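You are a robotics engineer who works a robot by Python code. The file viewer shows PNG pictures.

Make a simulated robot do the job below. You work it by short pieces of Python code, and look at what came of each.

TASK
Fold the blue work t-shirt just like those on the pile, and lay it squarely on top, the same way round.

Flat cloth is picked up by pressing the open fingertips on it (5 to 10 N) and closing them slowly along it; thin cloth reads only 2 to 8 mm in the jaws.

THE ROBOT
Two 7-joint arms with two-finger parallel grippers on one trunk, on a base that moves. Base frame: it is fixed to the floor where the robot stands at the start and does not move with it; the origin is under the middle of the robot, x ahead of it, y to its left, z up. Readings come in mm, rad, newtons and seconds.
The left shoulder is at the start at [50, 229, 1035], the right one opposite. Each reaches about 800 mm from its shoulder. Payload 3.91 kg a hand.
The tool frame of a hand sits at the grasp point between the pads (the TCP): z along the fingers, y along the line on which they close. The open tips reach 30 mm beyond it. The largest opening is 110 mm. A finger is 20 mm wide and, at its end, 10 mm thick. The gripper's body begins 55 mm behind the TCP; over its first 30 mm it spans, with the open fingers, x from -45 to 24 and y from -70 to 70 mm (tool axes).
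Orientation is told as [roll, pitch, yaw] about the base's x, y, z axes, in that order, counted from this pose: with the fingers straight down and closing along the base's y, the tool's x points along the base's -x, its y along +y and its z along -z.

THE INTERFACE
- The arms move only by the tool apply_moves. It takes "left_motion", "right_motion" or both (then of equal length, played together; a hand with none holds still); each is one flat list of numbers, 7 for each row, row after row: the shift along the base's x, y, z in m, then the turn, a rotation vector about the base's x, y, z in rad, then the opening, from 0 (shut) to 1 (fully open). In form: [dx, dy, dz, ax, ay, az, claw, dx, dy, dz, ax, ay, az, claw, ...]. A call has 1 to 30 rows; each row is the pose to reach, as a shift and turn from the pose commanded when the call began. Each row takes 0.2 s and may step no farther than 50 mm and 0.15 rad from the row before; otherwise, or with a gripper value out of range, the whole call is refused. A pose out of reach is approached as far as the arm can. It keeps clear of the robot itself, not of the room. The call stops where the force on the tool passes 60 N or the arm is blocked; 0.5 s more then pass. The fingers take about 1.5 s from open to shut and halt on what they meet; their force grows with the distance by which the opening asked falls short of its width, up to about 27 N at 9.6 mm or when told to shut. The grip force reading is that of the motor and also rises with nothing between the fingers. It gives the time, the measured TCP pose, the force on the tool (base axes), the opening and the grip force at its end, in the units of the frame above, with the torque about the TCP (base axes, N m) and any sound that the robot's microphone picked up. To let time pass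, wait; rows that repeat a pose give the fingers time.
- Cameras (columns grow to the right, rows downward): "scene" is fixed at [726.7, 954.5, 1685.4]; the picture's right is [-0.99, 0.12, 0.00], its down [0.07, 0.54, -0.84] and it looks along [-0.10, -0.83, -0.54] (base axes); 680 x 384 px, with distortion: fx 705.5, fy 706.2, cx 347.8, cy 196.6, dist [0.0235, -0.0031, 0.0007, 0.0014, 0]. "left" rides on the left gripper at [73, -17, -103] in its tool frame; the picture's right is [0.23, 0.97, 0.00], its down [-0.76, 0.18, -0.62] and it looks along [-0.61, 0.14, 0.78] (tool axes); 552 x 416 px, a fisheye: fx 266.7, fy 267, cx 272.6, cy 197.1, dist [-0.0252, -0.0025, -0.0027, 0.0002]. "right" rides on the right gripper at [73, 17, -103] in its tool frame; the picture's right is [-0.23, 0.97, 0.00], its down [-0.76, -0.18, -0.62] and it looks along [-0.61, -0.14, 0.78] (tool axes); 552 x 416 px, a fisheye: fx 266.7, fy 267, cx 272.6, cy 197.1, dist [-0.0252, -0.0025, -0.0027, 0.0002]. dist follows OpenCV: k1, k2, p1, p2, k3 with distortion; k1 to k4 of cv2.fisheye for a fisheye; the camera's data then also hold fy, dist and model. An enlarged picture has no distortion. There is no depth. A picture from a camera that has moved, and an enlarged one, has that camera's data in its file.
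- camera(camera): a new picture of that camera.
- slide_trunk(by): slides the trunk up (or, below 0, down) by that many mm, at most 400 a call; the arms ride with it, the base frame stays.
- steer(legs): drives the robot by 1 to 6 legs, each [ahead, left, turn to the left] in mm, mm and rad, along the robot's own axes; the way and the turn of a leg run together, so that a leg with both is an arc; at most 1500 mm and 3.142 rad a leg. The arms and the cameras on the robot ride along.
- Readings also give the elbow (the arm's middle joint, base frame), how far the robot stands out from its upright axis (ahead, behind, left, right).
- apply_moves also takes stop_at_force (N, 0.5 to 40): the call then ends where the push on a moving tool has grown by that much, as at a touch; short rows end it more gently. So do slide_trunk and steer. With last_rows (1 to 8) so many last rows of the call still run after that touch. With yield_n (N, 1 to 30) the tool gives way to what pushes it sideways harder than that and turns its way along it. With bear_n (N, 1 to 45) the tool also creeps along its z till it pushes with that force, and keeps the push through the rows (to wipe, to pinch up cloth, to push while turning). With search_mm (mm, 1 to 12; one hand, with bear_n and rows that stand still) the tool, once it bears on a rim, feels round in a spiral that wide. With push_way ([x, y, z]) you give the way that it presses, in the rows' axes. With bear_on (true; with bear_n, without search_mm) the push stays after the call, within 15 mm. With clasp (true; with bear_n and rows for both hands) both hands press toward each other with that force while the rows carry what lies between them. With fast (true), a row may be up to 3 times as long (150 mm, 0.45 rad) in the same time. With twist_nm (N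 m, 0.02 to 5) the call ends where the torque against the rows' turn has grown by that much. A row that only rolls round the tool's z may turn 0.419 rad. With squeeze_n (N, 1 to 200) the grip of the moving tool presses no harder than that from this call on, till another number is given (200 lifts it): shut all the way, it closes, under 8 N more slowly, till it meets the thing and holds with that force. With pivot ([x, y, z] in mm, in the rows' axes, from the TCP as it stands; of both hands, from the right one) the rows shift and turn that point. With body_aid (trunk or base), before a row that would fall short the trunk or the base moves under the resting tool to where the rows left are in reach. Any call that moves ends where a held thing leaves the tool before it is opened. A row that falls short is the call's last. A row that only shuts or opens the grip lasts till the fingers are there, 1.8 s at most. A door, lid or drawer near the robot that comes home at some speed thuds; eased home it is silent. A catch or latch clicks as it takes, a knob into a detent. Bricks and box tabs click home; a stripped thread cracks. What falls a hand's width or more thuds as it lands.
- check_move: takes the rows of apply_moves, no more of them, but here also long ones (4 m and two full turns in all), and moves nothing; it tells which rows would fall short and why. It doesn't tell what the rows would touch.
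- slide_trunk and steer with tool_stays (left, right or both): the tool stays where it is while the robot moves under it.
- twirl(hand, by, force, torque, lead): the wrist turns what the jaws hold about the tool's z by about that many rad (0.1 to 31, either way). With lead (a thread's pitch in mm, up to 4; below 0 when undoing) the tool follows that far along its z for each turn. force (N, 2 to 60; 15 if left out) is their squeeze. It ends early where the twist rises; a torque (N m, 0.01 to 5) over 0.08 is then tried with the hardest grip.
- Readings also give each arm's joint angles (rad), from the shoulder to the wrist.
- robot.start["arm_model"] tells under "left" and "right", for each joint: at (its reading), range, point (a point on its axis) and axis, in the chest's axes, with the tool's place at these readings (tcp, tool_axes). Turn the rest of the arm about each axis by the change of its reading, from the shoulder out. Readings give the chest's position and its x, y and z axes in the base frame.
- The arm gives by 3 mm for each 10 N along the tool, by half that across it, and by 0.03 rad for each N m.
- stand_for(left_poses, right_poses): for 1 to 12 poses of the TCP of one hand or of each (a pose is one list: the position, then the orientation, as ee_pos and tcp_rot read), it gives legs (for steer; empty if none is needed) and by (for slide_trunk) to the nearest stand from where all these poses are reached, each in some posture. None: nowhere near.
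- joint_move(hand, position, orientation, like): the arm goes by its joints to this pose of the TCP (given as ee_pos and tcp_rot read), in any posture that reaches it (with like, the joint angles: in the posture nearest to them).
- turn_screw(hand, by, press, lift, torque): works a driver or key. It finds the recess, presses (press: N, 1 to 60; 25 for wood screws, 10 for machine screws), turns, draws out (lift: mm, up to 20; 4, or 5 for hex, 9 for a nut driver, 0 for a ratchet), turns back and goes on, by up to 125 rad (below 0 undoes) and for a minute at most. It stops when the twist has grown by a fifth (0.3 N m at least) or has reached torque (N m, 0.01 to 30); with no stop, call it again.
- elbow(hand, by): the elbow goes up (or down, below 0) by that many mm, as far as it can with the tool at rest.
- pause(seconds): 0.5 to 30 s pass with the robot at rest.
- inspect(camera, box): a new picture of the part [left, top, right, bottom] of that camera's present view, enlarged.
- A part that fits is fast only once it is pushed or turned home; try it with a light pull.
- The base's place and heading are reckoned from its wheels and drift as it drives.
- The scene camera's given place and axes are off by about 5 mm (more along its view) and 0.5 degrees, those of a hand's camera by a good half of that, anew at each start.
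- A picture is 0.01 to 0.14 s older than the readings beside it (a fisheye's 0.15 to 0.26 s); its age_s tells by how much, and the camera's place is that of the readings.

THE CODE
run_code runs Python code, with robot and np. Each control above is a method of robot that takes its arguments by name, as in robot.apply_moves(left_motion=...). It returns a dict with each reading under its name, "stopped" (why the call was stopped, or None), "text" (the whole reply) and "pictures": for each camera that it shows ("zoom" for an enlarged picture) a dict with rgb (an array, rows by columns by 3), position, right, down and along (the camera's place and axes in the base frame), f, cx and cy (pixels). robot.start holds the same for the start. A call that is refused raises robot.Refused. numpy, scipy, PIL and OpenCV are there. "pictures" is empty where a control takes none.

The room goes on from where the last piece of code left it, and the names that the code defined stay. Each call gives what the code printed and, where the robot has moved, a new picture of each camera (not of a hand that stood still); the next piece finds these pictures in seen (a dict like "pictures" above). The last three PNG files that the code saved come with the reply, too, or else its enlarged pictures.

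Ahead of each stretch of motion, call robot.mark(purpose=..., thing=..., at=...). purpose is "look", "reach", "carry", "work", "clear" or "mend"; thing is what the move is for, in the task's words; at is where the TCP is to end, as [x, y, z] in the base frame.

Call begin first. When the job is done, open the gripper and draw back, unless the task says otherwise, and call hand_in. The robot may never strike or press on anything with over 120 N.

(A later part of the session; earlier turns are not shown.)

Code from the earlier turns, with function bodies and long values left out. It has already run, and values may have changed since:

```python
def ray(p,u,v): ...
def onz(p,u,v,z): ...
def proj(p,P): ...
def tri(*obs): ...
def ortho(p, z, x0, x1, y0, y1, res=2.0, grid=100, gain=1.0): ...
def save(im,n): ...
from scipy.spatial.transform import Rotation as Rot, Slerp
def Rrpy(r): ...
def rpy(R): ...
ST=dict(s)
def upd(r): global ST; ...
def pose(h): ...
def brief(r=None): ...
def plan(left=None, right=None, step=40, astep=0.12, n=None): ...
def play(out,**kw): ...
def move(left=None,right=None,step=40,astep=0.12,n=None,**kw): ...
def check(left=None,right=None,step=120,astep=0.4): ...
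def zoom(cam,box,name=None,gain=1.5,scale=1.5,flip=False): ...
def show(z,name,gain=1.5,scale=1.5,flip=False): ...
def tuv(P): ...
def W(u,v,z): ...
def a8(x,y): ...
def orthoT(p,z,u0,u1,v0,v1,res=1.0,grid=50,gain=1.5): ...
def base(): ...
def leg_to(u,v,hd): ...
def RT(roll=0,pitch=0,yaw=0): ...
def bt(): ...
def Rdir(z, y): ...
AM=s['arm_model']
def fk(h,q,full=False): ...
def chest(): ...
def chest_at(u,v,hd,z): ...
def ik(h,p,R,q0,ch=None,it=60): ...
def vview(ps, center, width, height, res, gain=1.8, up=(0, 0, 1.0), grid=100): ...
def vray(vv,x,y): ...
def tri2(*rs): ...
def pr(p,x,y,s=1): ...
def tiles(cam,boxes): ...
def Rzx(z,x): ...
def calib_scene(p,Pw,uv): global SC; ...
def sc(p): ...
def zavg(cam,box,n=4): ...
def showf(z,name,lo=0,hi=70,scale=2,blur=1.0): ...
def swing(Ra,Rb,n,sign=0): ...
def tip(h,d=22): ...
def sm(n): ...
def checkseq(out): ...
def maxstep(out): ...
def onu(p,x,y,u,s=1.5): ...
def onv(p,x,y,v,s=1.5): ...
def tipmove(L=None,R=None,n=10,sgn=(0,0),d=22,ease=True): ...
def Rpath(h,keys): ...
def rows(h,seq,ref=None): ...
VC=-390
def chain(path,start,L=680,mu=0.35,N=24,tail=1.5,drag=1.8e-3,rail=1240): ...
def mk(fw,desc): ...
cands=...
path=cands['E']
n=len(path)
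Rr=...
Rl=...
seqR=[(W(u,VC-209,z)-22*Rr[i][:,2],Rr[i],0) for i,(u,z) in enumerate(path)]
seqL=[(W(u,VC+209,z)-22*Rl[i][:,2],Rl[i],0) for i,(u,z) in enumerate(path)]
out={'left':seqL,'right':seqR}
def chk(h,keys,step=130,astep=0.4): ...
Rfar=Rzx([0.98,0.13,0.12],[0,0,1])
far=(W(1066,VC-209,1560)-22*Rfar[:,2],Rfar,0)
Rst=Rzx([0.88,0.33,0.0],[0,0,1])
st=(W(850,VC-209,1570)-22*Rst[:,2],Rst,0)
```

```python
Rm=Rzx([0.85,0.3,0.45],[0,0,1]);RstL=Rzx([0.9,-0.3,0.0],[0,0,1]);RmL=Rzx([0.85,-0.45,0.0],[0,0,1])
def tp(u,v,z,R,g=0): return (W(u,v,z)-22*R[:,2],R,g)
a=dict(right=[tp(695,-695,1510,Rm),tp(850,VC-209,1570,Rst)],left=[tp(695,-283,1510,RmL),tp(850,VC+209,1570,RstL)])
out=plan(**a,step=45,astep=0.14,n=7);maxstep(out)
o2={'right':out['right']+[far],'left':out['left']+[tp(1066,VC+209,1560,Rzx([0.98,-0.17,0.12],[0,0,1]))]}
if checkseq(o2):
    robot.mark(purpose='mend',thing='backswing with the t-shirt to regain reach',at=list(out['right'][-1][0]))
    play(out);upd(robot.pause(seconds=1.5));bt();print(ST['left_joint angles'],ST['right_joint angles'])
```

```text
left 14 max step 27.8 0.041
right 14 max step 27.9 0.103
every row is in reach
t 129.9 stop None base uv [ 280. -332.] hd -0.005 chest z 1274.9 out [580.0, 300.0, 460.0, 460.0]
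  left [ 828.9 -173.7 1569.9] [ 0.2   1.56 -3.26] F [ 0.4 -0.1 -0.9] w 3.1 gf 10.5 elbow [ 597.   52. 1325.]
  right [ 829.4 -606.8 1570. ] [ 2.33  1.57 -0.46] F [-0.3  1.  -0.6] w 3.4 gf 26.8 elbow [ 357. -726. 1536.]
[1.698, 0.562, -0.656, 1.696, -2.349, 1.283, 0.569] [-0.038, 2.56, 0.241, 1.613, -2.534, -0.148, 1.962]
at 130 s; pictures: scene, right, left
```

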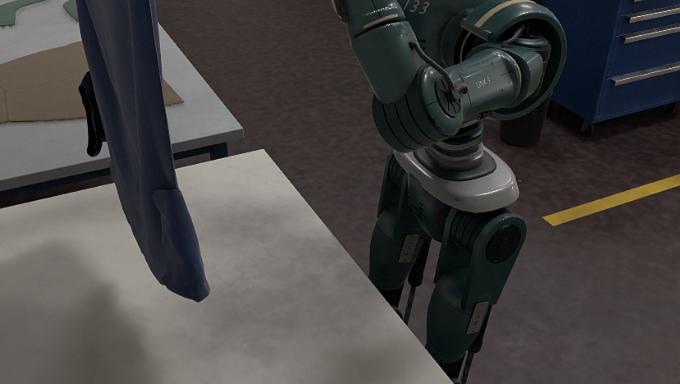

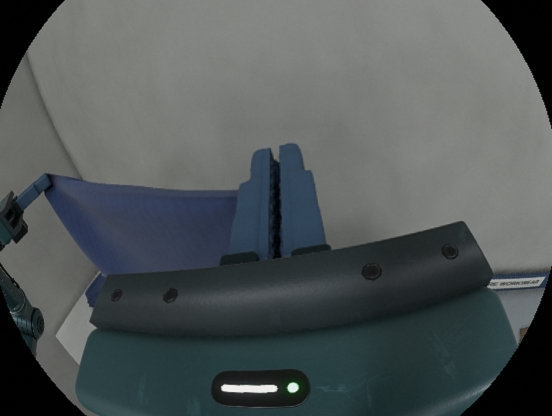

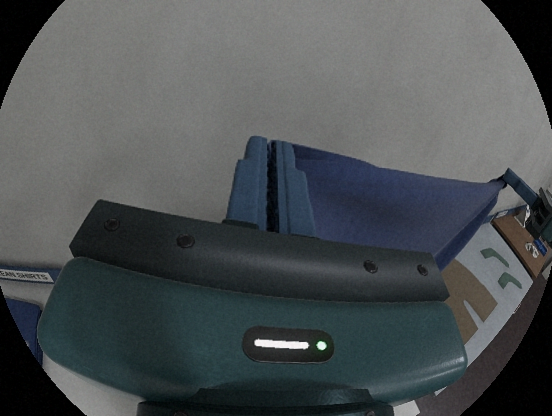

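```python
def fkT(h,q,d=22):
    c,C=chest();p,R=fk(h,q);return tuv(C@(p+R[:,2]*d)+c),C@R
q0=np.array(ST['right_joint angles']);rng=np.random.default_rng(0);res=[]
for tipw in [(850,-600,1570),(780,-620,1560),(720,-640,1540),(680,-660,1530)]:
  for zz in [(0.88,0.33,0.0),(0.8,0.45,0.35),(0.7,0.6,0.3)]:
    Rm=Rzx(zz,[0,0,1]);P=W(*tipw)-22*Rm[:,2]
    for k in range(14):
        g=np.array([rng.uniform(-0.5,2.2),rng.uniform(0.5,1.4),rng.uniform(-2,0),1.9,rng.uniform(-2.5,0),rng.uniform(-0.5,1),rng.uniform(-0.5,2)])
        q,e1,e2,el=ik('right',P,Rm,g,it=40)
        if e1>1 or e2>0.01 or q[1]>1.45: continue
        T=np.array([fkT('right',q0+(q-q0)*f)[0] for f in np.linspace(0,1,13)])
        L=T[0]+(T[-1]-T[0])*np.linspace(0,1,13)[:,None]
        res.append((np.linalg.norm(T-L,axis=1).max(),T[:,1].min(),T[:,2].min(),T[:,2].max(),tipw,zz,q.round(2)))
res.sort(key=lambda r:r[0])
for r_ in res[:10]: print(np.round(r_[:4]),r_[4:])
```

```text
code23:27: RuntimeWarning: divide by zero encountered in scalar divide
  dq*=min(1,0.3/np.abs(dq).max());q=np.clip(q+dq,lim[:,0]+.03,lim[:,1]-.03)
[  45. -660. 1530. 1573.] ((680, -660, 1530), (0.7, 0.6, 0.3), array([-0.2 ,  1.44,  1.01,  2.02, -0.82,  0.51, -0.35]))
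[  47. -664. 1530. 1577.] ((680, -660, 1530), (0.7, 0.6, 0.3), array([-0.05,  1.42,  0.88,  2.02, -0.87,  0.53, -0.31]))
[  82. -710. 1530. 1592.] ((680, -660, 1530), (0.8, 0.45, 0.35), array([ 0.5 ,  1.21,  0.51,  2.17, -1.62,  0.69,  0.24]))
[  84. -712. 1530. 1592.] ((680, -660, 1530), (0.8, 0.45, 0.35), array([ 0.51,  1.2 ,  0.5 ,  2.17, -1.62,  0.7 ,  0.24]))
[  88. -714. 1530. 1595.] ((680, -660, 1530), (0.7, 0.6, 0.3), array([ 0.38,  1.32,  0.54,  2.02, -1.06,  0.64, -0.17]))
[ 109. -735. 1530. 1602.] ((680, -660, 1530), (0.7, 0.6, 0.3), array([ 0.53,  1.25,  0.46,  2.02, -1.16,  0.72, -0.11]))
[ 117. -743. 1530. 1604.] ((680, -660, 1530), (0.7, 0.6, 0.3), array([ 0.58,  1.21,  0.44,  2.02, -1.2 ,  0.75, -0.09]))
[ 125. -741. 1540. 1596.] ((720, -640, 1540), (0.8, 0.45, 0.35), array([ 0.8 ,  1.3 ,  0.07,  2.1 , -1.74,  0.54,  0.35]))
[ 127. -747. 1526. 1649.] ((680, -660, 1530), (0.7, 0.6, 0.3), array([ 0.09,  1.4 ,  0.77,  2.02,  2.22, -0.55,  2.87]))
[ 130. -756. 1530. 1606.] ((680, -660, 1530), (0.8, 0.45, 0.35), array([ 0.75,  0.97,  0.43,  2.17, -1.73,  0.96,  0.21]))
at 130 s; pictures: none, as the robot has not moved
```

```python
qt=np.array([0.5,1.21,0.51,2.17,-1.62,0.69,0.24]);c,C=chest();p,R=fk('right',qt);Pt=C@p+c;Rt=C@R
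lt=np.array([770,-325,1560.])
print([round(float(np.linalg.norm(fkT('right',q0+(qt-q0)*f)[0]-lt))) for f in np.linspace(0,1,9)])
a=dict(left=[tp(*lt,Rzx([0.85,-0.5,0.0],[0,0,1]))]);c_=check(**a)
if 'every row' in c_['text']:
    robot.mark(purpose='mend',thing='right arm back to its usual posture, holding the t-shirt',at=list(Pt))
    move(**a,n=7)
    try:
        r=upd(robot.joint_move(hand='right',position=[float(x) for x in Pt],orientation=[float(x) for x in rpy(Rt)],like=[float(x) for x in qt]))
    except robot.Refused as e: print('refused',e)
    bt();print(ST['left_joint angles'],ST['right_joint angles'])
```

```text
[285, 316, 345, 367, 381, 384, 378, 364, 347]
every row is in reach
refused it found no way there; nothing moved
t 134.7 stop None base uv [ 280. -332.] hd -0.005 chest z 1274.9 out [580.0, 300.0, 390.0, 460.0]
  left [ 750.4 -314.7 1560.6] [ 0.59  1.57 -3.08] F [ 0.3  0.1 -1. ] w 3.1 gf 10.2 elbow [ 622.  -15. 1343.]
  right [ 829.4 -606.8 1570. ] [ 2.16  1.57 -0.63] F [-0.1  1.  -0.9] w 3.4 gf 27.0 elbow [ 357. -726. 1536.]
[1.752, 0.332, -0.723, 1.845, -2.396, 1.381, 0.777] [-0.038, 2.56, 0.241, 1.613, -2.534, -0.148, 1.962]
at 135 s; pictures: scene, left
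```

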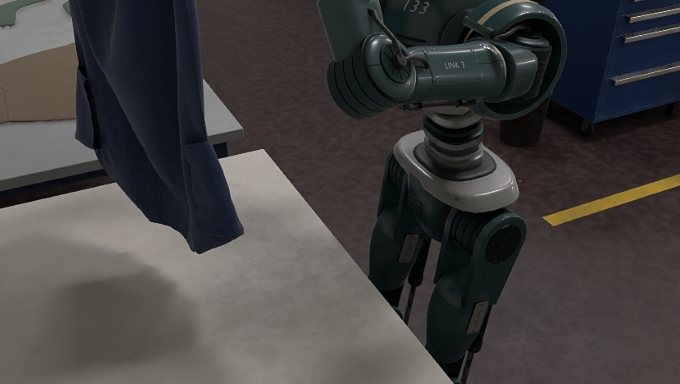

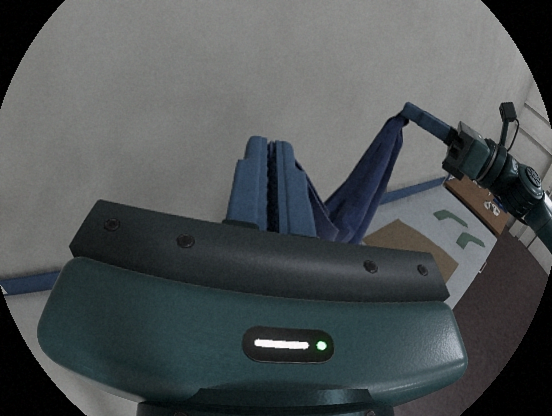

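```python
lt=tuv(tip('left'));done=False
for r_ in res[:8]:
    qt=r_[6];p,R=fk('right',qt);Pt=C@p+c;Rt=C@R
    dmax=max(np.linalg.norm(fkT('right',q0+(qt-q0)*f)[0]-lt) for f in np.linspace(0,1,13))
    if dmax>415: print('skip',round(dmax));continue
    try:
        r=upd(robot.joint_move(hand='right',position=[float(x) for x in Pt],orientation=[float(x) for x in rpy(Rt)],like=[float(x) for x in qt]));done=True;print('ok',qt);break
    except robot.Refused as e: print('refused',qt,round(dmax),e)
bt();print(ST['right_joint angles'])
```

```text
refused [-0.2   1.44  1.01  2.02 -0.82  0.51 -0.35] 345 it found no way there; nothing moved
refused [-0.05  1.42  0.88  2.02 -0.87  0.53 -0.31] 347 it found no way there; nothing moved
refused [ 0.5   1.21  0.51  2.17 -1.62  0.69  0.24] 383 it found no way there; nothing moved
refused [ 0.51  1.2   0.5   2.17 -1.62  0.7   0.24] 385 it found no way there; nothing moved
refused [ 0.38  1.32  0.54  2.02 -1.06  0.64 -0.17] 389 it found no way there; nothing moved
refused [ 0.53  1.25  0.46  2.02 -1.16  0.72 -0.11] 409 it found no way there; nothing moved
skip 417
skip 415
t 134.7 stop None base uv [ 280. -332.] hd -0.005 chest z 1274.9 out [580.0, 300.0, 390.0, 460.0]
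  left [ 750.4 -314.7 1560.6] [ 0.59  1.57 -3.08] F [ 0.3  0.1 -1. ] w 3.1 gf 10.2 elbow [ 622.  -15. 1343.]
  right [ 829.4 -606.8 1570. ] [ 2.16  1.57 -0.63] F [-0.1  1.  -0.9] w 3.4 gf 27.0 elbow [ 357. -726. 1536.]
[-0.038, 2.56, 0.241, 1.613, -2.534, -0.148, 1.962]
at 139 s; pictures: scene, left
```

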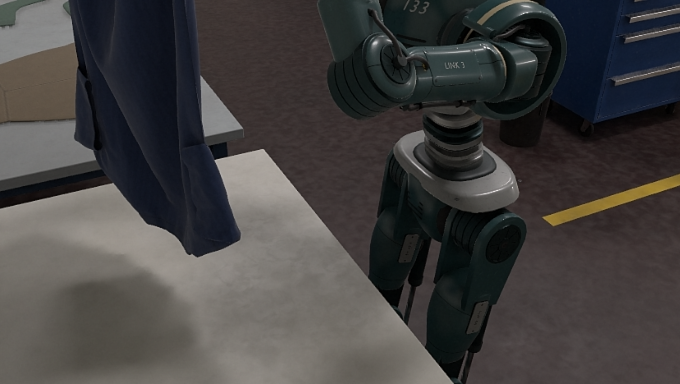

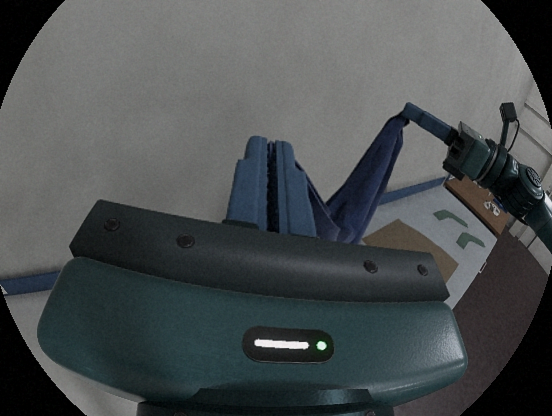

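```python
def jac(h,q):
    pp,RR,pts,axs=fk(h,q,True);return np.r_[np.cross(axs,pp-pts).T/200,axs.T],pts
def track(h,q,Pa,Ra,Pb,Rb,n=20):
    rv=Rot.from_matrix(Rb@Ra.T).as_rotvec();worst=0;qs=[]
    for f in np.arange(1,n+1)/n:
        q,e1,e2,el=ik(h,Pa+(Pb-Pa)*f,Rot.from_rotvec(rv*f).as_matrix()@Ra,q,it=8);worst=max(worst,e1,e2*200);qs.append(q)
    return q,worst,el,np.array(qs)
def selfmotion(h,q,P,R,by):
    lim=np.array(AM[h]['range']);z0=jac(h,q)[1][3][2];last=None;qs=[q]
    for i in range(400):
        J,pts=jac(h,q);nv=np.linalg.svd(J)[2][-1]
        if last is None:
            if (jac(h,q+0.01*nv)[1][3][2]-pts[3][2])*by<0: nv=-nv
        elif nv@last<0: nv=-nv
        last=nv;q2=q+0.03*nv
        if ((q2<lim[:,0]+.005)&(nv<0)).any() or ((q2>lim[:,1]-.005)&(nv>0)).any(): break
        q,_,_,el=ik(h,P,R,q2,it=3);qs.append(q)
        if (jac(h,q)[1][3][2]-z0)/by>=1: break
    return q,jac(h,q)[1][3].round(),np.array(qs)
P0_,R0_=pose('right');q0=np.array(ST['right_joint angles'])
for tw_,zz in [((660,-660,1510),(0.9,0.2,0.4)),((650,-700,1510),(0.9,0.1,0.4)),((640,-660,1520),(0.85,0.1,0.5)),((660,-680,1520),(0.95,0.0,0.3)),((620,-660,1520),(0.8,0.2,0.55))]:
    Rm=Rzx(zz,[0,0,1]);Pm=tp(*tw_,Rm)[0]
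    q1,w1,el,_=track('right',q0,P0_,R0_,Pm,Rm);print(tw_,zz,q1.round(2),round(w1))
    for by in (-200,-260,-320):
        q2,e2,_=selfmotion('right',q1,Pm,Rm,by)
        Ps=tp(850,VC-209,1570,Rst)[0]
        q3,w3,el3,_=track('right',q2,Pm,Rm,Ps,Rst);print('   ',by,q2.round(2),e2,'->',q3.round(2),round(w3))
```

```text
(660, -660, 1510) (0.9, 0.2, 0.4) [ 1.31  1.94 -0.66  2.43 -2.82  0.38  1.68] 0
    -200 [ 2.95  1.81 -2.07  2.43 -2.28  0.66  0.9 ] [  49. -534.  -57.] -> [ 2.73  0.97 -2.16  1.61 -1.46  0.45  0.46] 0
    -260 [ 2.95  1.81 -2.07  2.43 -2.28  0.66  0.9 ] [  49. -534.  -57.] -> [ 2.73  0.97 -2.16  1.61 -1.46  0.45  0.46] 0
    -320 [ 2.95  1.81 -2.07  2.43 -2.28  0.66  0.9 ] [  49. -534.  -57.] -> [ 2.73  0.97 -2.16  1.61 -1.46  0.45  0.46] 0
(650, -700, 1510) (0.9, 0.1, 0.4) [ 1.4   2.03 -0.77  2.41 -2.82  0.38  1.66] 0
    -200 [ 2.95  1.89 -2.01  2.41 -2.24  0.73  0.77] [  43. -529.  -80.] -> [ 2.71  0.98 -2.13  1.61 -1.48  0.46  0.47] 0
    -260 [ 2.95  1.89 -2.01  2.41 -2.24  0.73  0.77] [  43. -529.  -80.] -> [ 2.71  0.98 -2.13  1.61 -1.48  0.46  0.47] 0
    -320 [ 2.95  1.89 -2.01  2.41 -2.24  0.73  0.77] [  43. -529.  -80.] -> [ 2.71  0.98 -2.13  1.61 -1.48  0.46  0.47] 0
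(640, -660, 1520) (0.85, 0.1, 0.5) [ 1.57  1.86 -0.85  2.45 -2.83  0.5   1.57] 13
    -200 [ 2.94  1.81 -2.05  2.45 -2.47  0.67  1.02] [  48. -534.  -57.] -> [ 2.76  0.96 -2.2   1.61 -1.44  0.43  0.46] 7
    -260 [ 2.94  1.81 -2.05  2.45 -2.47  0.67  1.02] [  48. -534.  -57.] -> [ 2.76  0.96 -2.2   1.61 -1.44  0.43  0.46] 7
    -320 [ 2.94  1.81 -2.05  2.45 -2.47  0.67  1.02] [  48. -534.  -57.] -> [ 2.76  0.96 -2.2   1.61 -1.44  0.43  0.46] 7
(660, -680, 1520) (0.95, 0.0, 0.3) [ 0.93  2.22 -0.3   2.42 -2.72  0.51  1.84] 0
    -200 [ 2.95  1.67 -1.98  2.42 -2.3   0.98  0.97] [  55. -539.  -15.] -> [ 2.66  0.99 -2.06  1.61 -1.51  0.49  0.47] 0
    -260 [ 2.95  1.67 -1.98  2.42 -2.3   0.98  0.97] [  55. -539.  -15.] -> [ 2.66  0.99 -2.06  1.61 -1.51  0.49  0.47] 0
    -320 [ 2.95  1.67 -1.98  2.42 -2.3   0.98  0.97] [  55. -539.  -15.] -> [ 2.66  0.99 -2.06  1.61 -1.51  0.49  0.47] 0
(620, -660, 1520) (0.8, 0.2, 0.55) [ 1.96  1.91 -1.22  2.45 -2.83  0.31  1.56] 11
    -200 [ 2.94  1.93 -2.01  2.45 -2.28  0.51  0.85] [  40. -525.  -92.] -> [ 2.75  0.96 -2.2   1.61 -1.44  0.43  0.46] 5
    -260 [ 2.94  1.93 -2.01  2.45 -2.28  0.51  0.85] [  40. -525.  -92.] -> [ 2.75  0.96 -2.2   1.61 -1.44  0.43  0.46] 5
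    -320 [ 2.94  1.93 -2.01  2.45 -2.28  0.51  0.85] [  40. -525.  -92.] -> [ 2.75  0.96 -2.2   1.61 -1.44  0.43  0.46] 5
at 139 s; pictures: none, as the robot has not moved
```

```python
Rm=Rzx((0.95,0.0,0.3),[0,0,1]);a=dict(right=[tp(662,-682,1522,Rm)]);c_=check(**a)
if 'every row' in c_['text']:
    robot.mark(purpose='mend',thing='right arm back to its usual posture, holding the t-shirt',at=list(a['right'][0][0]))
    move(**a,n=9);print(ST['right_joint angles'],tuv(ST['right_elbow']).round())
    by=1290-ST['right_elbow'][2]
    r=upd(robot.elbow(hand='right',by=float(by)));print(by,r['text'][-200:]);bt();print(ST['right_joint angles'])
    q3,w3,el3,qs=track('right',np.array(ST['right_joint angles']),*pose('right'),tp(850,VC-209,1570,Rst)[0],Rst);print(qs[::3].round(2),w3)
```

```text
every row is in reach
[0.997, 2.093, -0.307, 2.407, -2.574, 0.56, 1.602] [ 212. -831. 1373.]
-83.0  y, heading: [372.3, -224.2, 0.323]
stands out: [500.0, 300.0, 390.0, 600.0]
chest position: [372.2, -222.3, 1274.9]
chest axes: [[0.9489, 0.3156, -0.0001], [-0.3156, 0.9489, 0.0], [0.0001, 0.0, 1.0]]
t 142.8 stop None base uv [ 280. -332.] hd -0.005 chest z 1274.9 out [500.0, 300.0, 390.0, 600.0]
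  left [ 750.9 -314.  1560.6] [ 0.58  1.57 -3.09] F [-0.   0.2 -1.4] w 3.1 gf 10.4 elbow [ 622.  -15. 1343.]
  right [ 641.3 -682.1 1515.2] [3.14 1.26 0.  ] F [-0.   1.2 -0.6] w 3.4 gf 27.2 elbow [ 288. -867. 1294.]
[1.497, 1.737, -0.62, 2.407, -2.34, 0.826, 1.127]
[[ 1.48  1.68 -0.6   2.38 -2.32  0.84  1.08]
 [ 1.48  1.51 -0.57  2.28 -2.25  0.91  0.93]
 [ 1.52  1.36 -0.58  2.18 -2.2   0.97  0.8 ]
 [ 1.57  1.23 -0.62  2.07 -2.15  1.    0.69]
 [ 1.62  1.12 -0.65  1.94 -2.1   1.02  0.59]
 [ 1.67  1.02 -0.69  1.81 -2.04  1.03  0.49]
 [ 1.71  0.92 -0.72  1.66 -1.98  1.04  0.38]] 0.006112600547898771
at 143 s; pictures: scene, right
```

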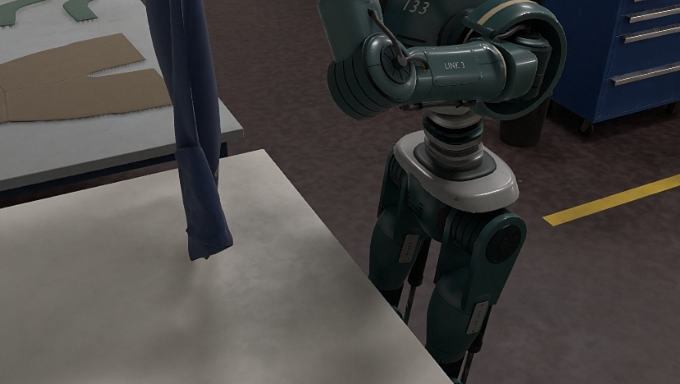

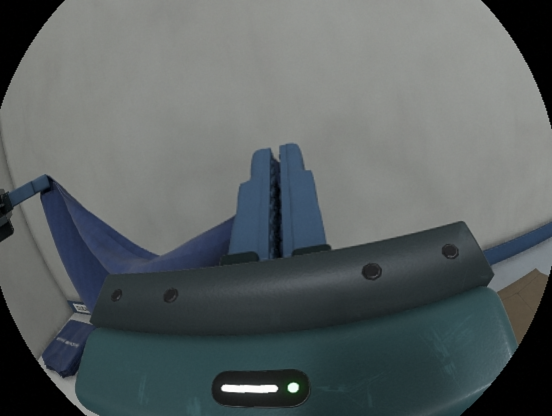

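```python
HW=212
a=dict(right=[tp(850,VC-HW,1570,Rst)],left=[tp(850,VC+HW,1570,RstL)]);c_=check(**a)
if 'every row' in c_['text']:
    robot.mark(purpose='work',thing='spread the t-shirt between both hands',at=list(a['right'][0][0]))
    move(**a,n=8);upd(robot.pause(seconds=2.0));bt();print(ST['left_joint angles'],ST['right_joint angles'])
    S5=zoom('scene',[0,0,320,340],'b.png',gain=1.9,scale=1.5)
    path=cands['E'];n=len(path)
    Rr=Rpath('right',[(Rzx([0.98,0.13,0.12],[0,0,1]),3),(Rzx([0.98,0.13,0.08],[0,0,1]),2),(Rzx([0.8,0.42,-0.4],[0,0,1]),n-5)])
    Rl=Rpath('left',[(Rzx([0.98,-0.17,0.12],[0,0,1]),3),(Rzx([0.98,-0.17,0.08],[0,0,1]),2),(Rzx([0.8,-0.42,-0.4],[0,0,1]),n-5)])
    seqR=[tp(u,VC-HW,z,Rr[i]) for i,(u,z) in enumerate(path)];seqL=[tp(u,VC+HW,z,Rl[i]) for i,(u,z) in enumerate(path)]
    out={'left':seqL,'right':seqR};maxstep(out);checkseq(out)
```

```text
every row is in reach
t 148.4 stop None base uv [ 280. -332.] hd -0.005 chest z 1275.3 out [580.0, 300.0, 460.0, 530.0]
  left [ 829.6 -171.1 1569.6] [-2.95  1.56 -0.14] F [ 0.4  0.3 -0.8] w 3.1 gf 10.4 elbow [ 597.   53. 1321.]
  right [ 828.9 -609.9 1571.1] [ 1.2   1.57 -1.58] F [ 0.   1.  -0.6] w 3.4 gf 26.7 elbow [ 529. -793. 1323.]
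[1.684, 0.569, -0.649, 1.703, -2.354, 1.265, 0.562] [1.73, 0.885, -0.717, 1.604, -1.955, 1.054, 0.328]
left 17 max step 79.9 0.063
right 17 max step 79.8 0.085
every row is in reach
at 149 s; pictures: scene, right, left, b.png
```

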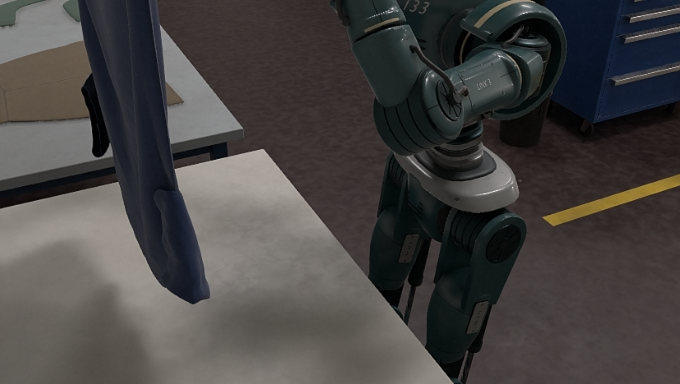

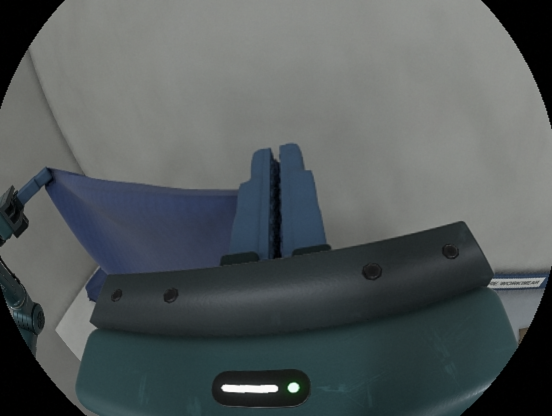

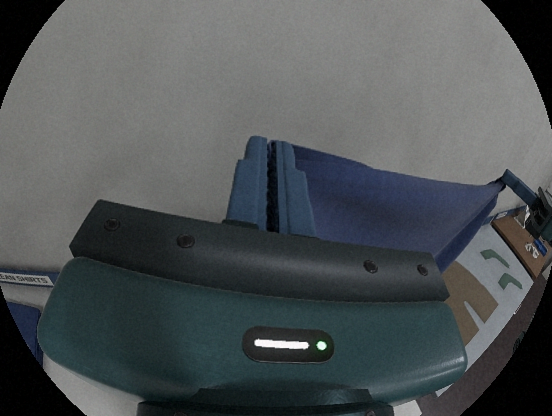

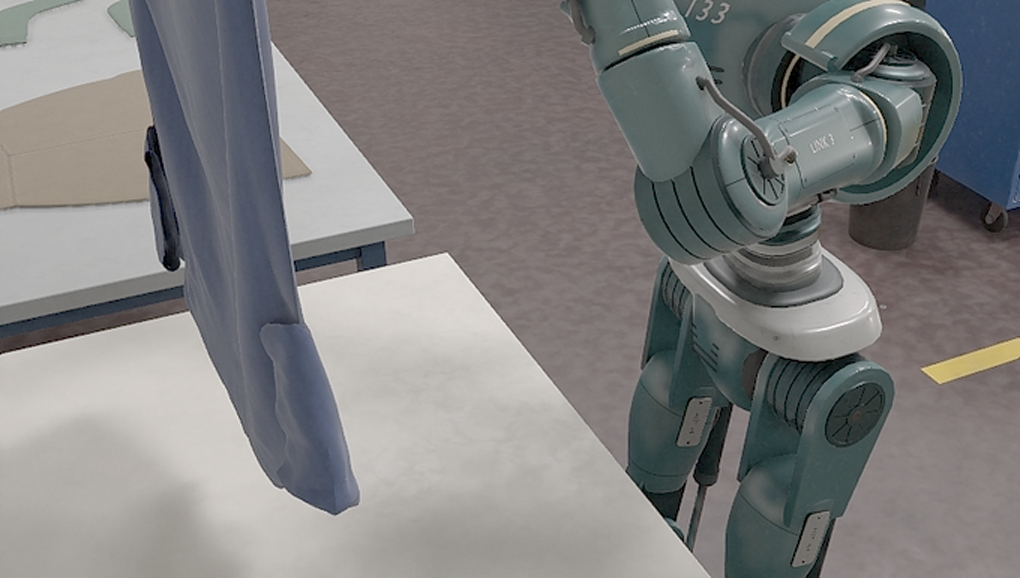

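```python
robot.mark(purpose='work',thing='lay the t-shirt flat, front down',at=list(seqL[-1][0]))
t0=ST['clock'];play(out,fast=True);bt();print(n,ST['left_joint angles'],ST['right_joint angles'])
def topview(name,u0=420,u1=1280,v0=-850,v1=50,z=800,res=0.85,cams=('left','right'),gain=1.7,boxes=None):
    o={}
    for cam in cams:
        base_=robot.camera(camera=cam)['pictures'][cam]
        if cam=='scene': o[cam]=[sc(base_)]
        else: o[cam]=[base_]+[zoom(cam,b) for b in (boxes or {}).get(cam,[])]
        save(orthoT(o[cam],z,u0,u1,v0,v1,res=res,gain=gain),name+'_'+cam+'.png')
    return o
TV=topview('t',u0=700,boxes={'left':[[130,20,290,160],[270,20,430,160]],'right':[[130,20,290,160],[270,20,430,160]]})
```

```text
t 155.5 stop None base uv [ 280. -332.] hd -0.005 chest z 1275.3 out [460.0, 300.0, 540.0, 600.0]
  left [ 701.7 -168.3 1074.2] [-0.01  1.15  2.65] F [ 0.2 -0.6 -0.7] w 3.1 gf 10.5 elbow [ 368.  143. 1088.]
  right [ 702.1 -611.6 1072.5] [-0.01  1.15 -2.67] F [ 0.3  0.9 -0.3] w 3.4 gf 27.2 elbow [ 317. -866. 1229.]
17 [0.086, 0.942, -0.476, 2.435, -2.861, 0.827, 0.651] [-0.639, 1.419, 0.197, 2.3, -2.819, 0.278, 0.927]
at 156 s; pictures: scene, right, left, t_left.png, t_right.png
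```

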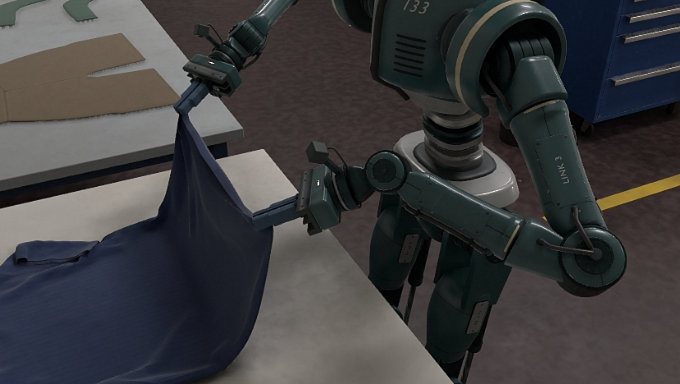

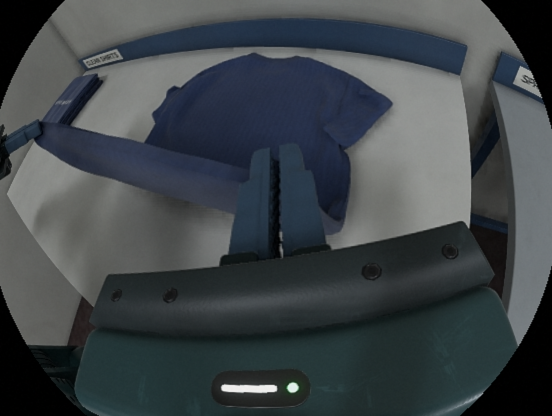

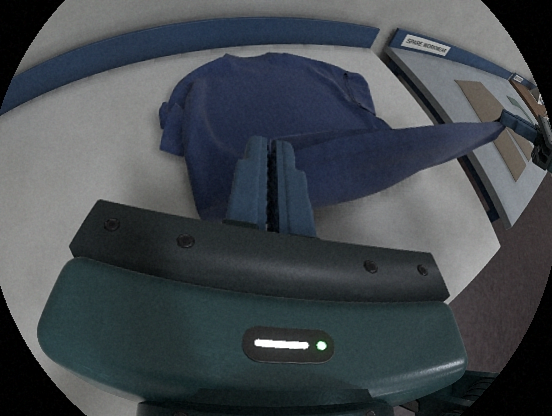

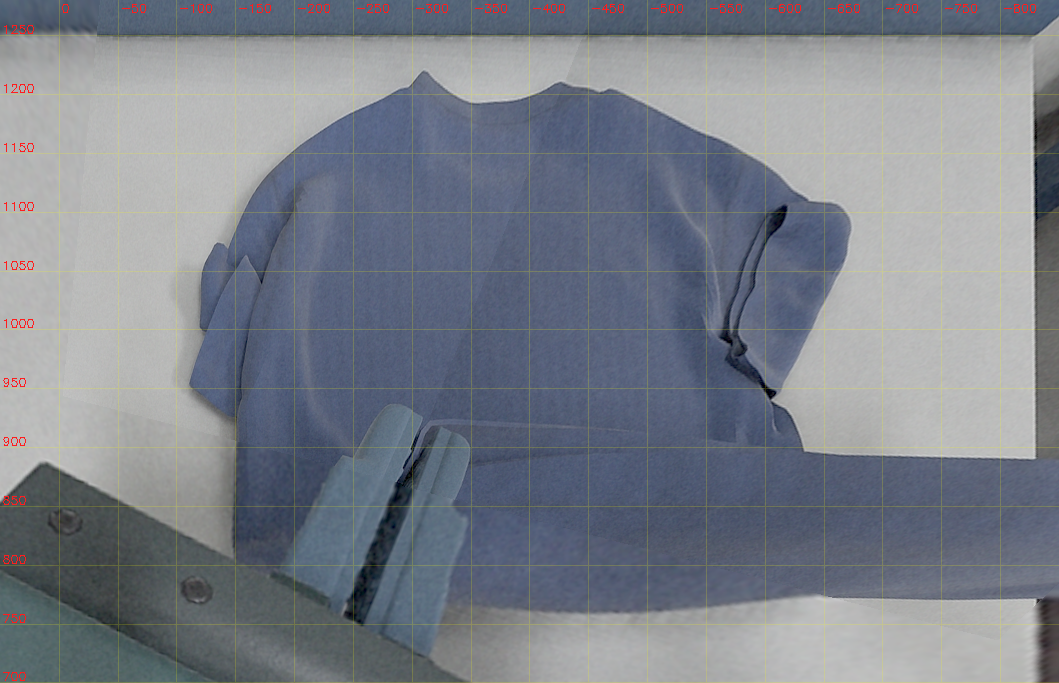

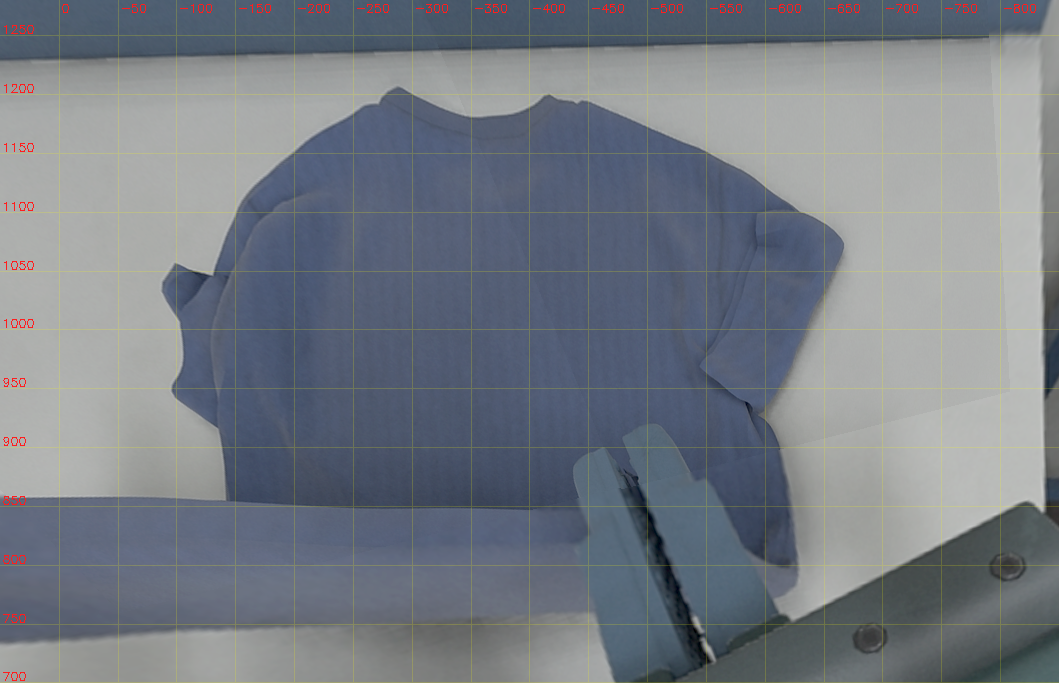

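```python
VC=-362
out=tipmove(L=(W(505,VC+HW+2,828),Rzx([0.52,-0.6,-0.6],[0,0,1])),R=(W(505,VC-HW-2,828),Rzx([0.52,0.6,-0.6],[0,0,1])),n=10)
maxstep(out)
if checkseq(out):
    robot.mark(purpose='work',thing='lay the t-shirt flat, front down',at=list(out['left'][-1][0]))
    play(out);bt();print(ST['left_joint angles'],ST['right_joint angles'])
    TV=topview('t',cams=('scene',))
```

```text
left 10 max step 40.2 0.044
right 10 max step 39.9 0.044
every row is in reach
t 158.4 stop None base uv [ 280. -332.] hd -0.005 chest z 1275.3 out [300.0, 300.0, 560.0, 590.0]
  left [ 493.3 -135.3  841.4] [0.   0.93 2.29] F [ 0.6 -0.4 -0.1] w 3.4 gf 10.5 elbow [ 224.  153. 1133.]
  right [ 493.8 -589.2  841.9] [ 0.    0.92 -2.28] F [0.5 0.5 0.2] w 3.4 gf 26.8 elbow [ 268. -851. 1186.]
[-0.761, 0.984, -0.401, 2.112, -2.48, 0.08, -0.333] [-0.75, 1.253, -0.463, 2.03, -2.428, -0.166, -0.206]
at 159 s; pictures: scene, right, left, t_scene.png
```

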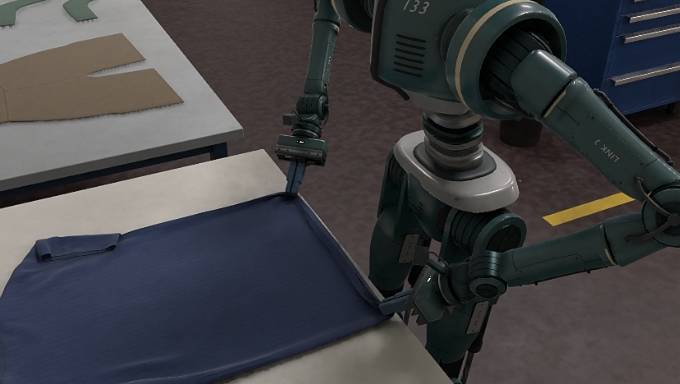

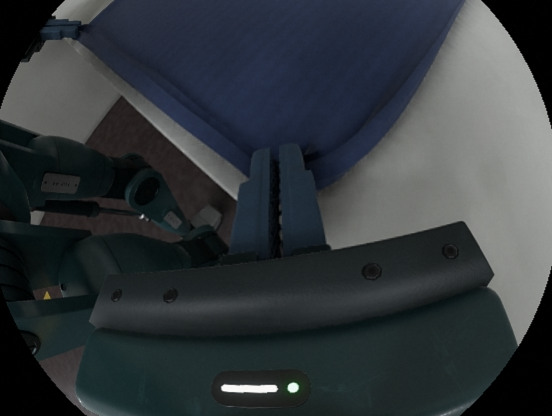

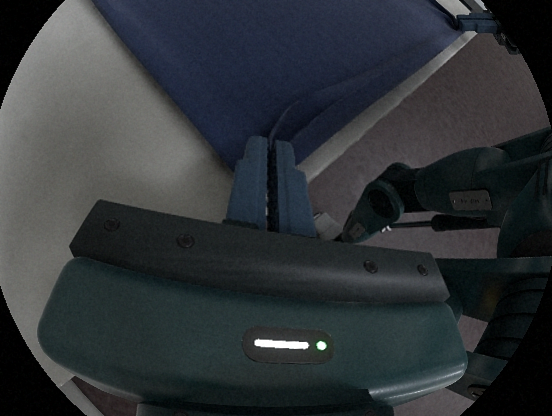

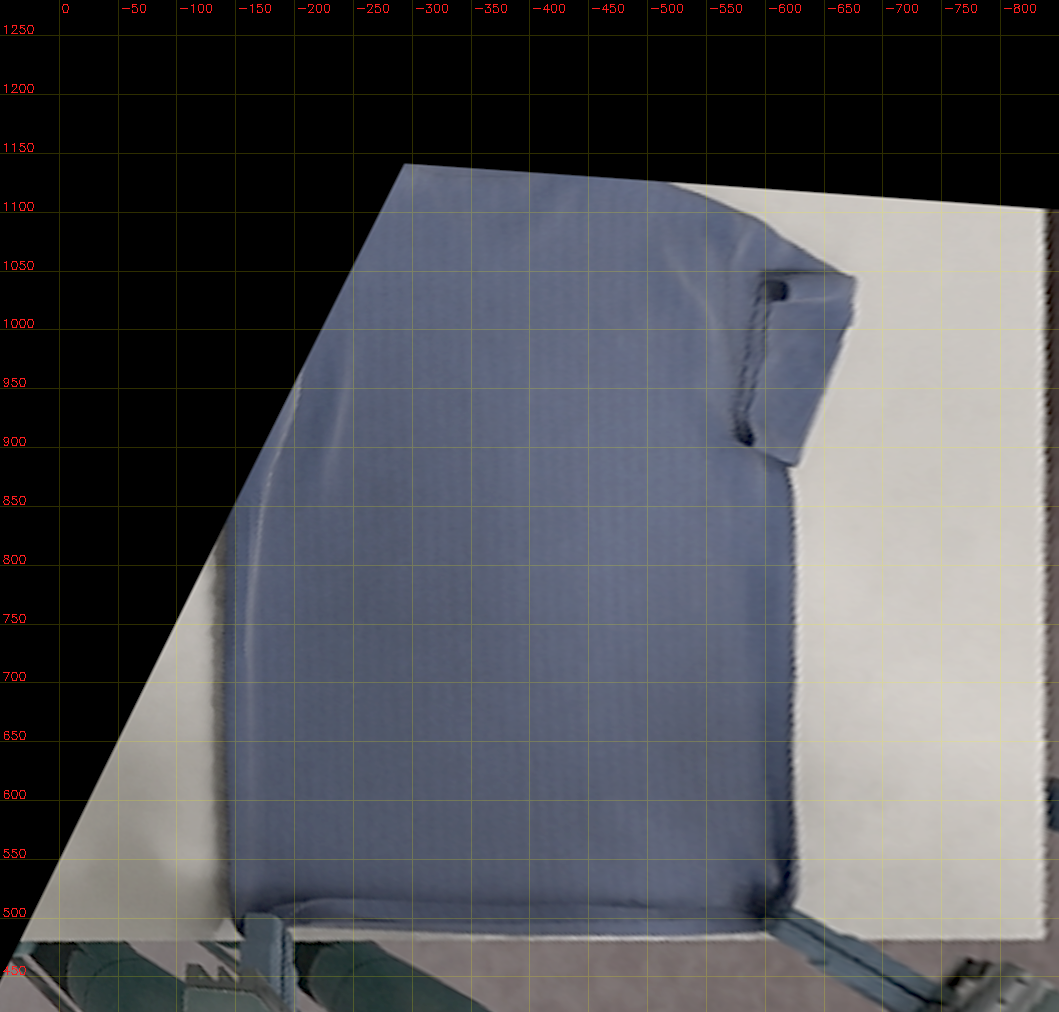

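```python
RLx=Rzx([0.52,-0.76,-0.38],[0,0,1]);RRx=Rzx([0.52,0.76,-0.38],[0,0,1])
out=tipmove(L=(W(464,VC+HW+2,803),RLx),R=(W(464,VC-HW-2,803),RRx),n=5)
maxstep(out)
if checkseq(out):
    robot.mark(purpose='work',thing='lay the hem of the t-shirt at the table edge',at=list(out['left'][-1][0]))
    play(out);bt()
    S6=zoom('scene',[250,150,450,345],'a.png',gain=2,scale=1.6)
```

```text
left 5 max step 12.8 0.056
right 5 max step 12.9 0.056
every row is in reach
t 160.9 stop None base uv [ 280. -332.] hd -0.005 chest z 1274.7 out [300.0, 300.0, 570.0, 580.0]
  left [ 453.  -130.9  811.7] [0.01 1.18 2.18] F [-0.7 -0.3 -0.7] w 3.1 gf 10.2 elbow [ 282.  169. 1131.]
  right [ 454.4 -590.6  822.7] [ 0.03  1.23 -2.15] F [-0.4 -0.7 31.3] w 3.4 gf 26.8 elbow [ 286. -845. 1159.]
at 161 s; pictures: scene, right, left, a.png
```

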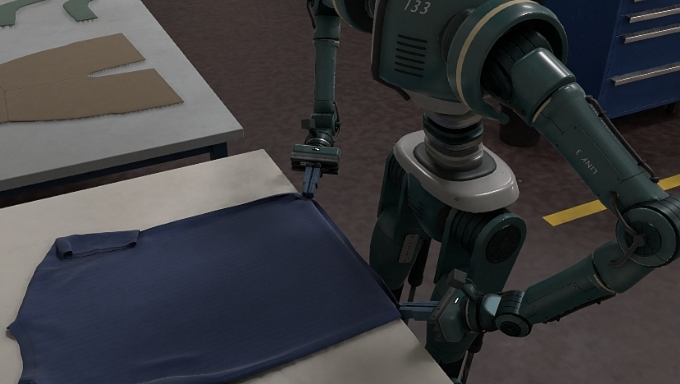

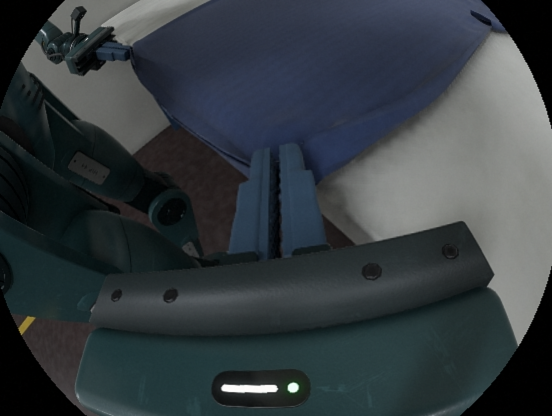

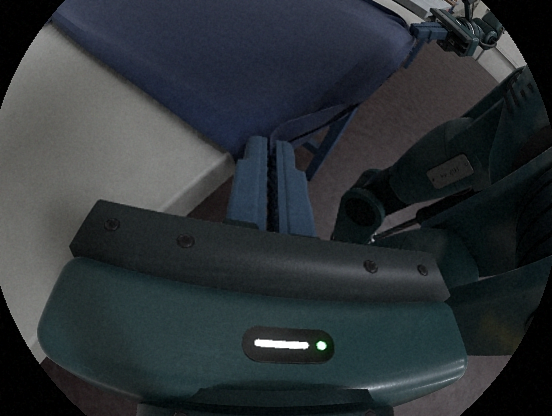

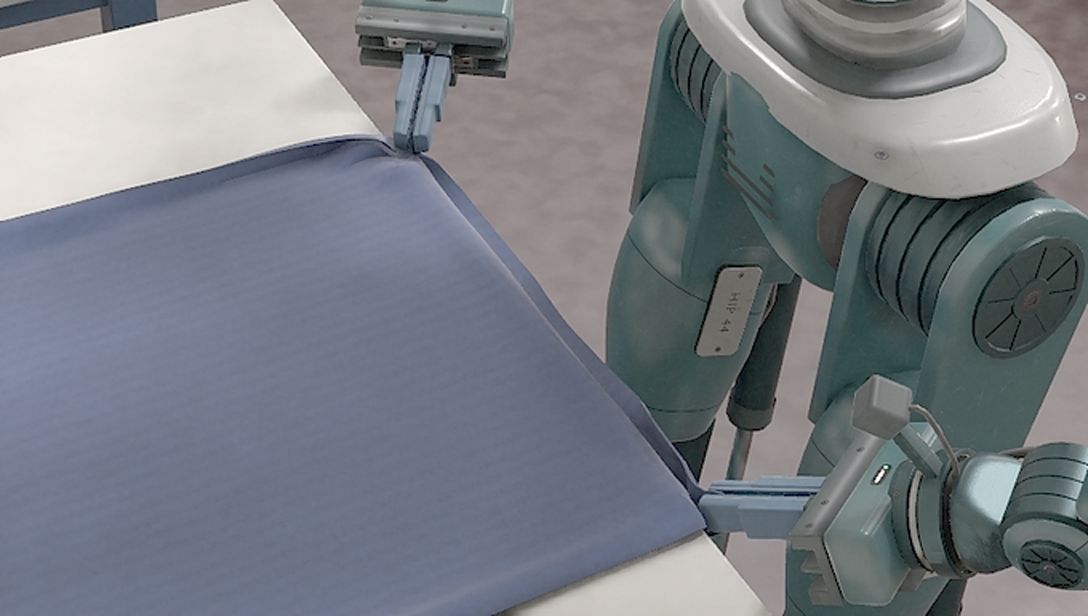

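```python
pl,Rl_=pose('left');pr_,Rr_=pose('right')
robot.mark(purpose='clear',thing='the hem corners of the t-shirt',at=list(pr_-Rr_[:,2]*40+np.array([0,0,70])))
up=np.array([0,0,1.])
sR=[(pr_+up*16,Rr_,0.1),(pr_+up*18,Rr_,0.22),(pr_+up*20-Rr_[:,2]*3,Rr_,0.3),(pr_+up*24-Rr_[:,2]*15,Rr_,0.3),(pr_+up*45-Rr_[:,2]*35,Rr_,0.3),(pr_+up*80-Rr_[:,2]*45,Rr_,0.3)]
sL=[(pl+up*4,Rl_,0.1),(pl+up*6,Rl_,0.22),(pl+up*8-Rl_[:,2]*3,Rl_,0.3),(pl+up*12-Rl_[:,2]*15,Rl_,0.3),(pl+up*35-Rl_[:,2]*35,Rl_,0.3),(pl+up*75-Rl_[:,2]*45,Rl_,0.3)]
play({'left':sL,'right':sR});bt()
S6=zoom('scene',[250,150,450,345],'a.png',gain=2,scale=1.6)
TV=topview('t',cams=('scene',))
```

```text
t 162.6 stop None base uv [ 280. -332.] hd -0.005 chest z 1274.9 out [300.0, 300.0, 600.0, 600.0]
  left [430.6 -97.4 904.1] [0.01 1.18 2.18] F [ 0.  -0.2 -0.7] w 32.5 gf 0.0 elbow [ 315.  205. 1232.]
  right [ 429.2 -627.8  906.6] [-0.01  1.18 -2.18] F [ 0.6  0.2 -0.1] w 33.0 gf 0.1 elbow [ 333. -870. 1264.]
at 164 s; pictures: scene, right, left, a.png, t_scene.png
```

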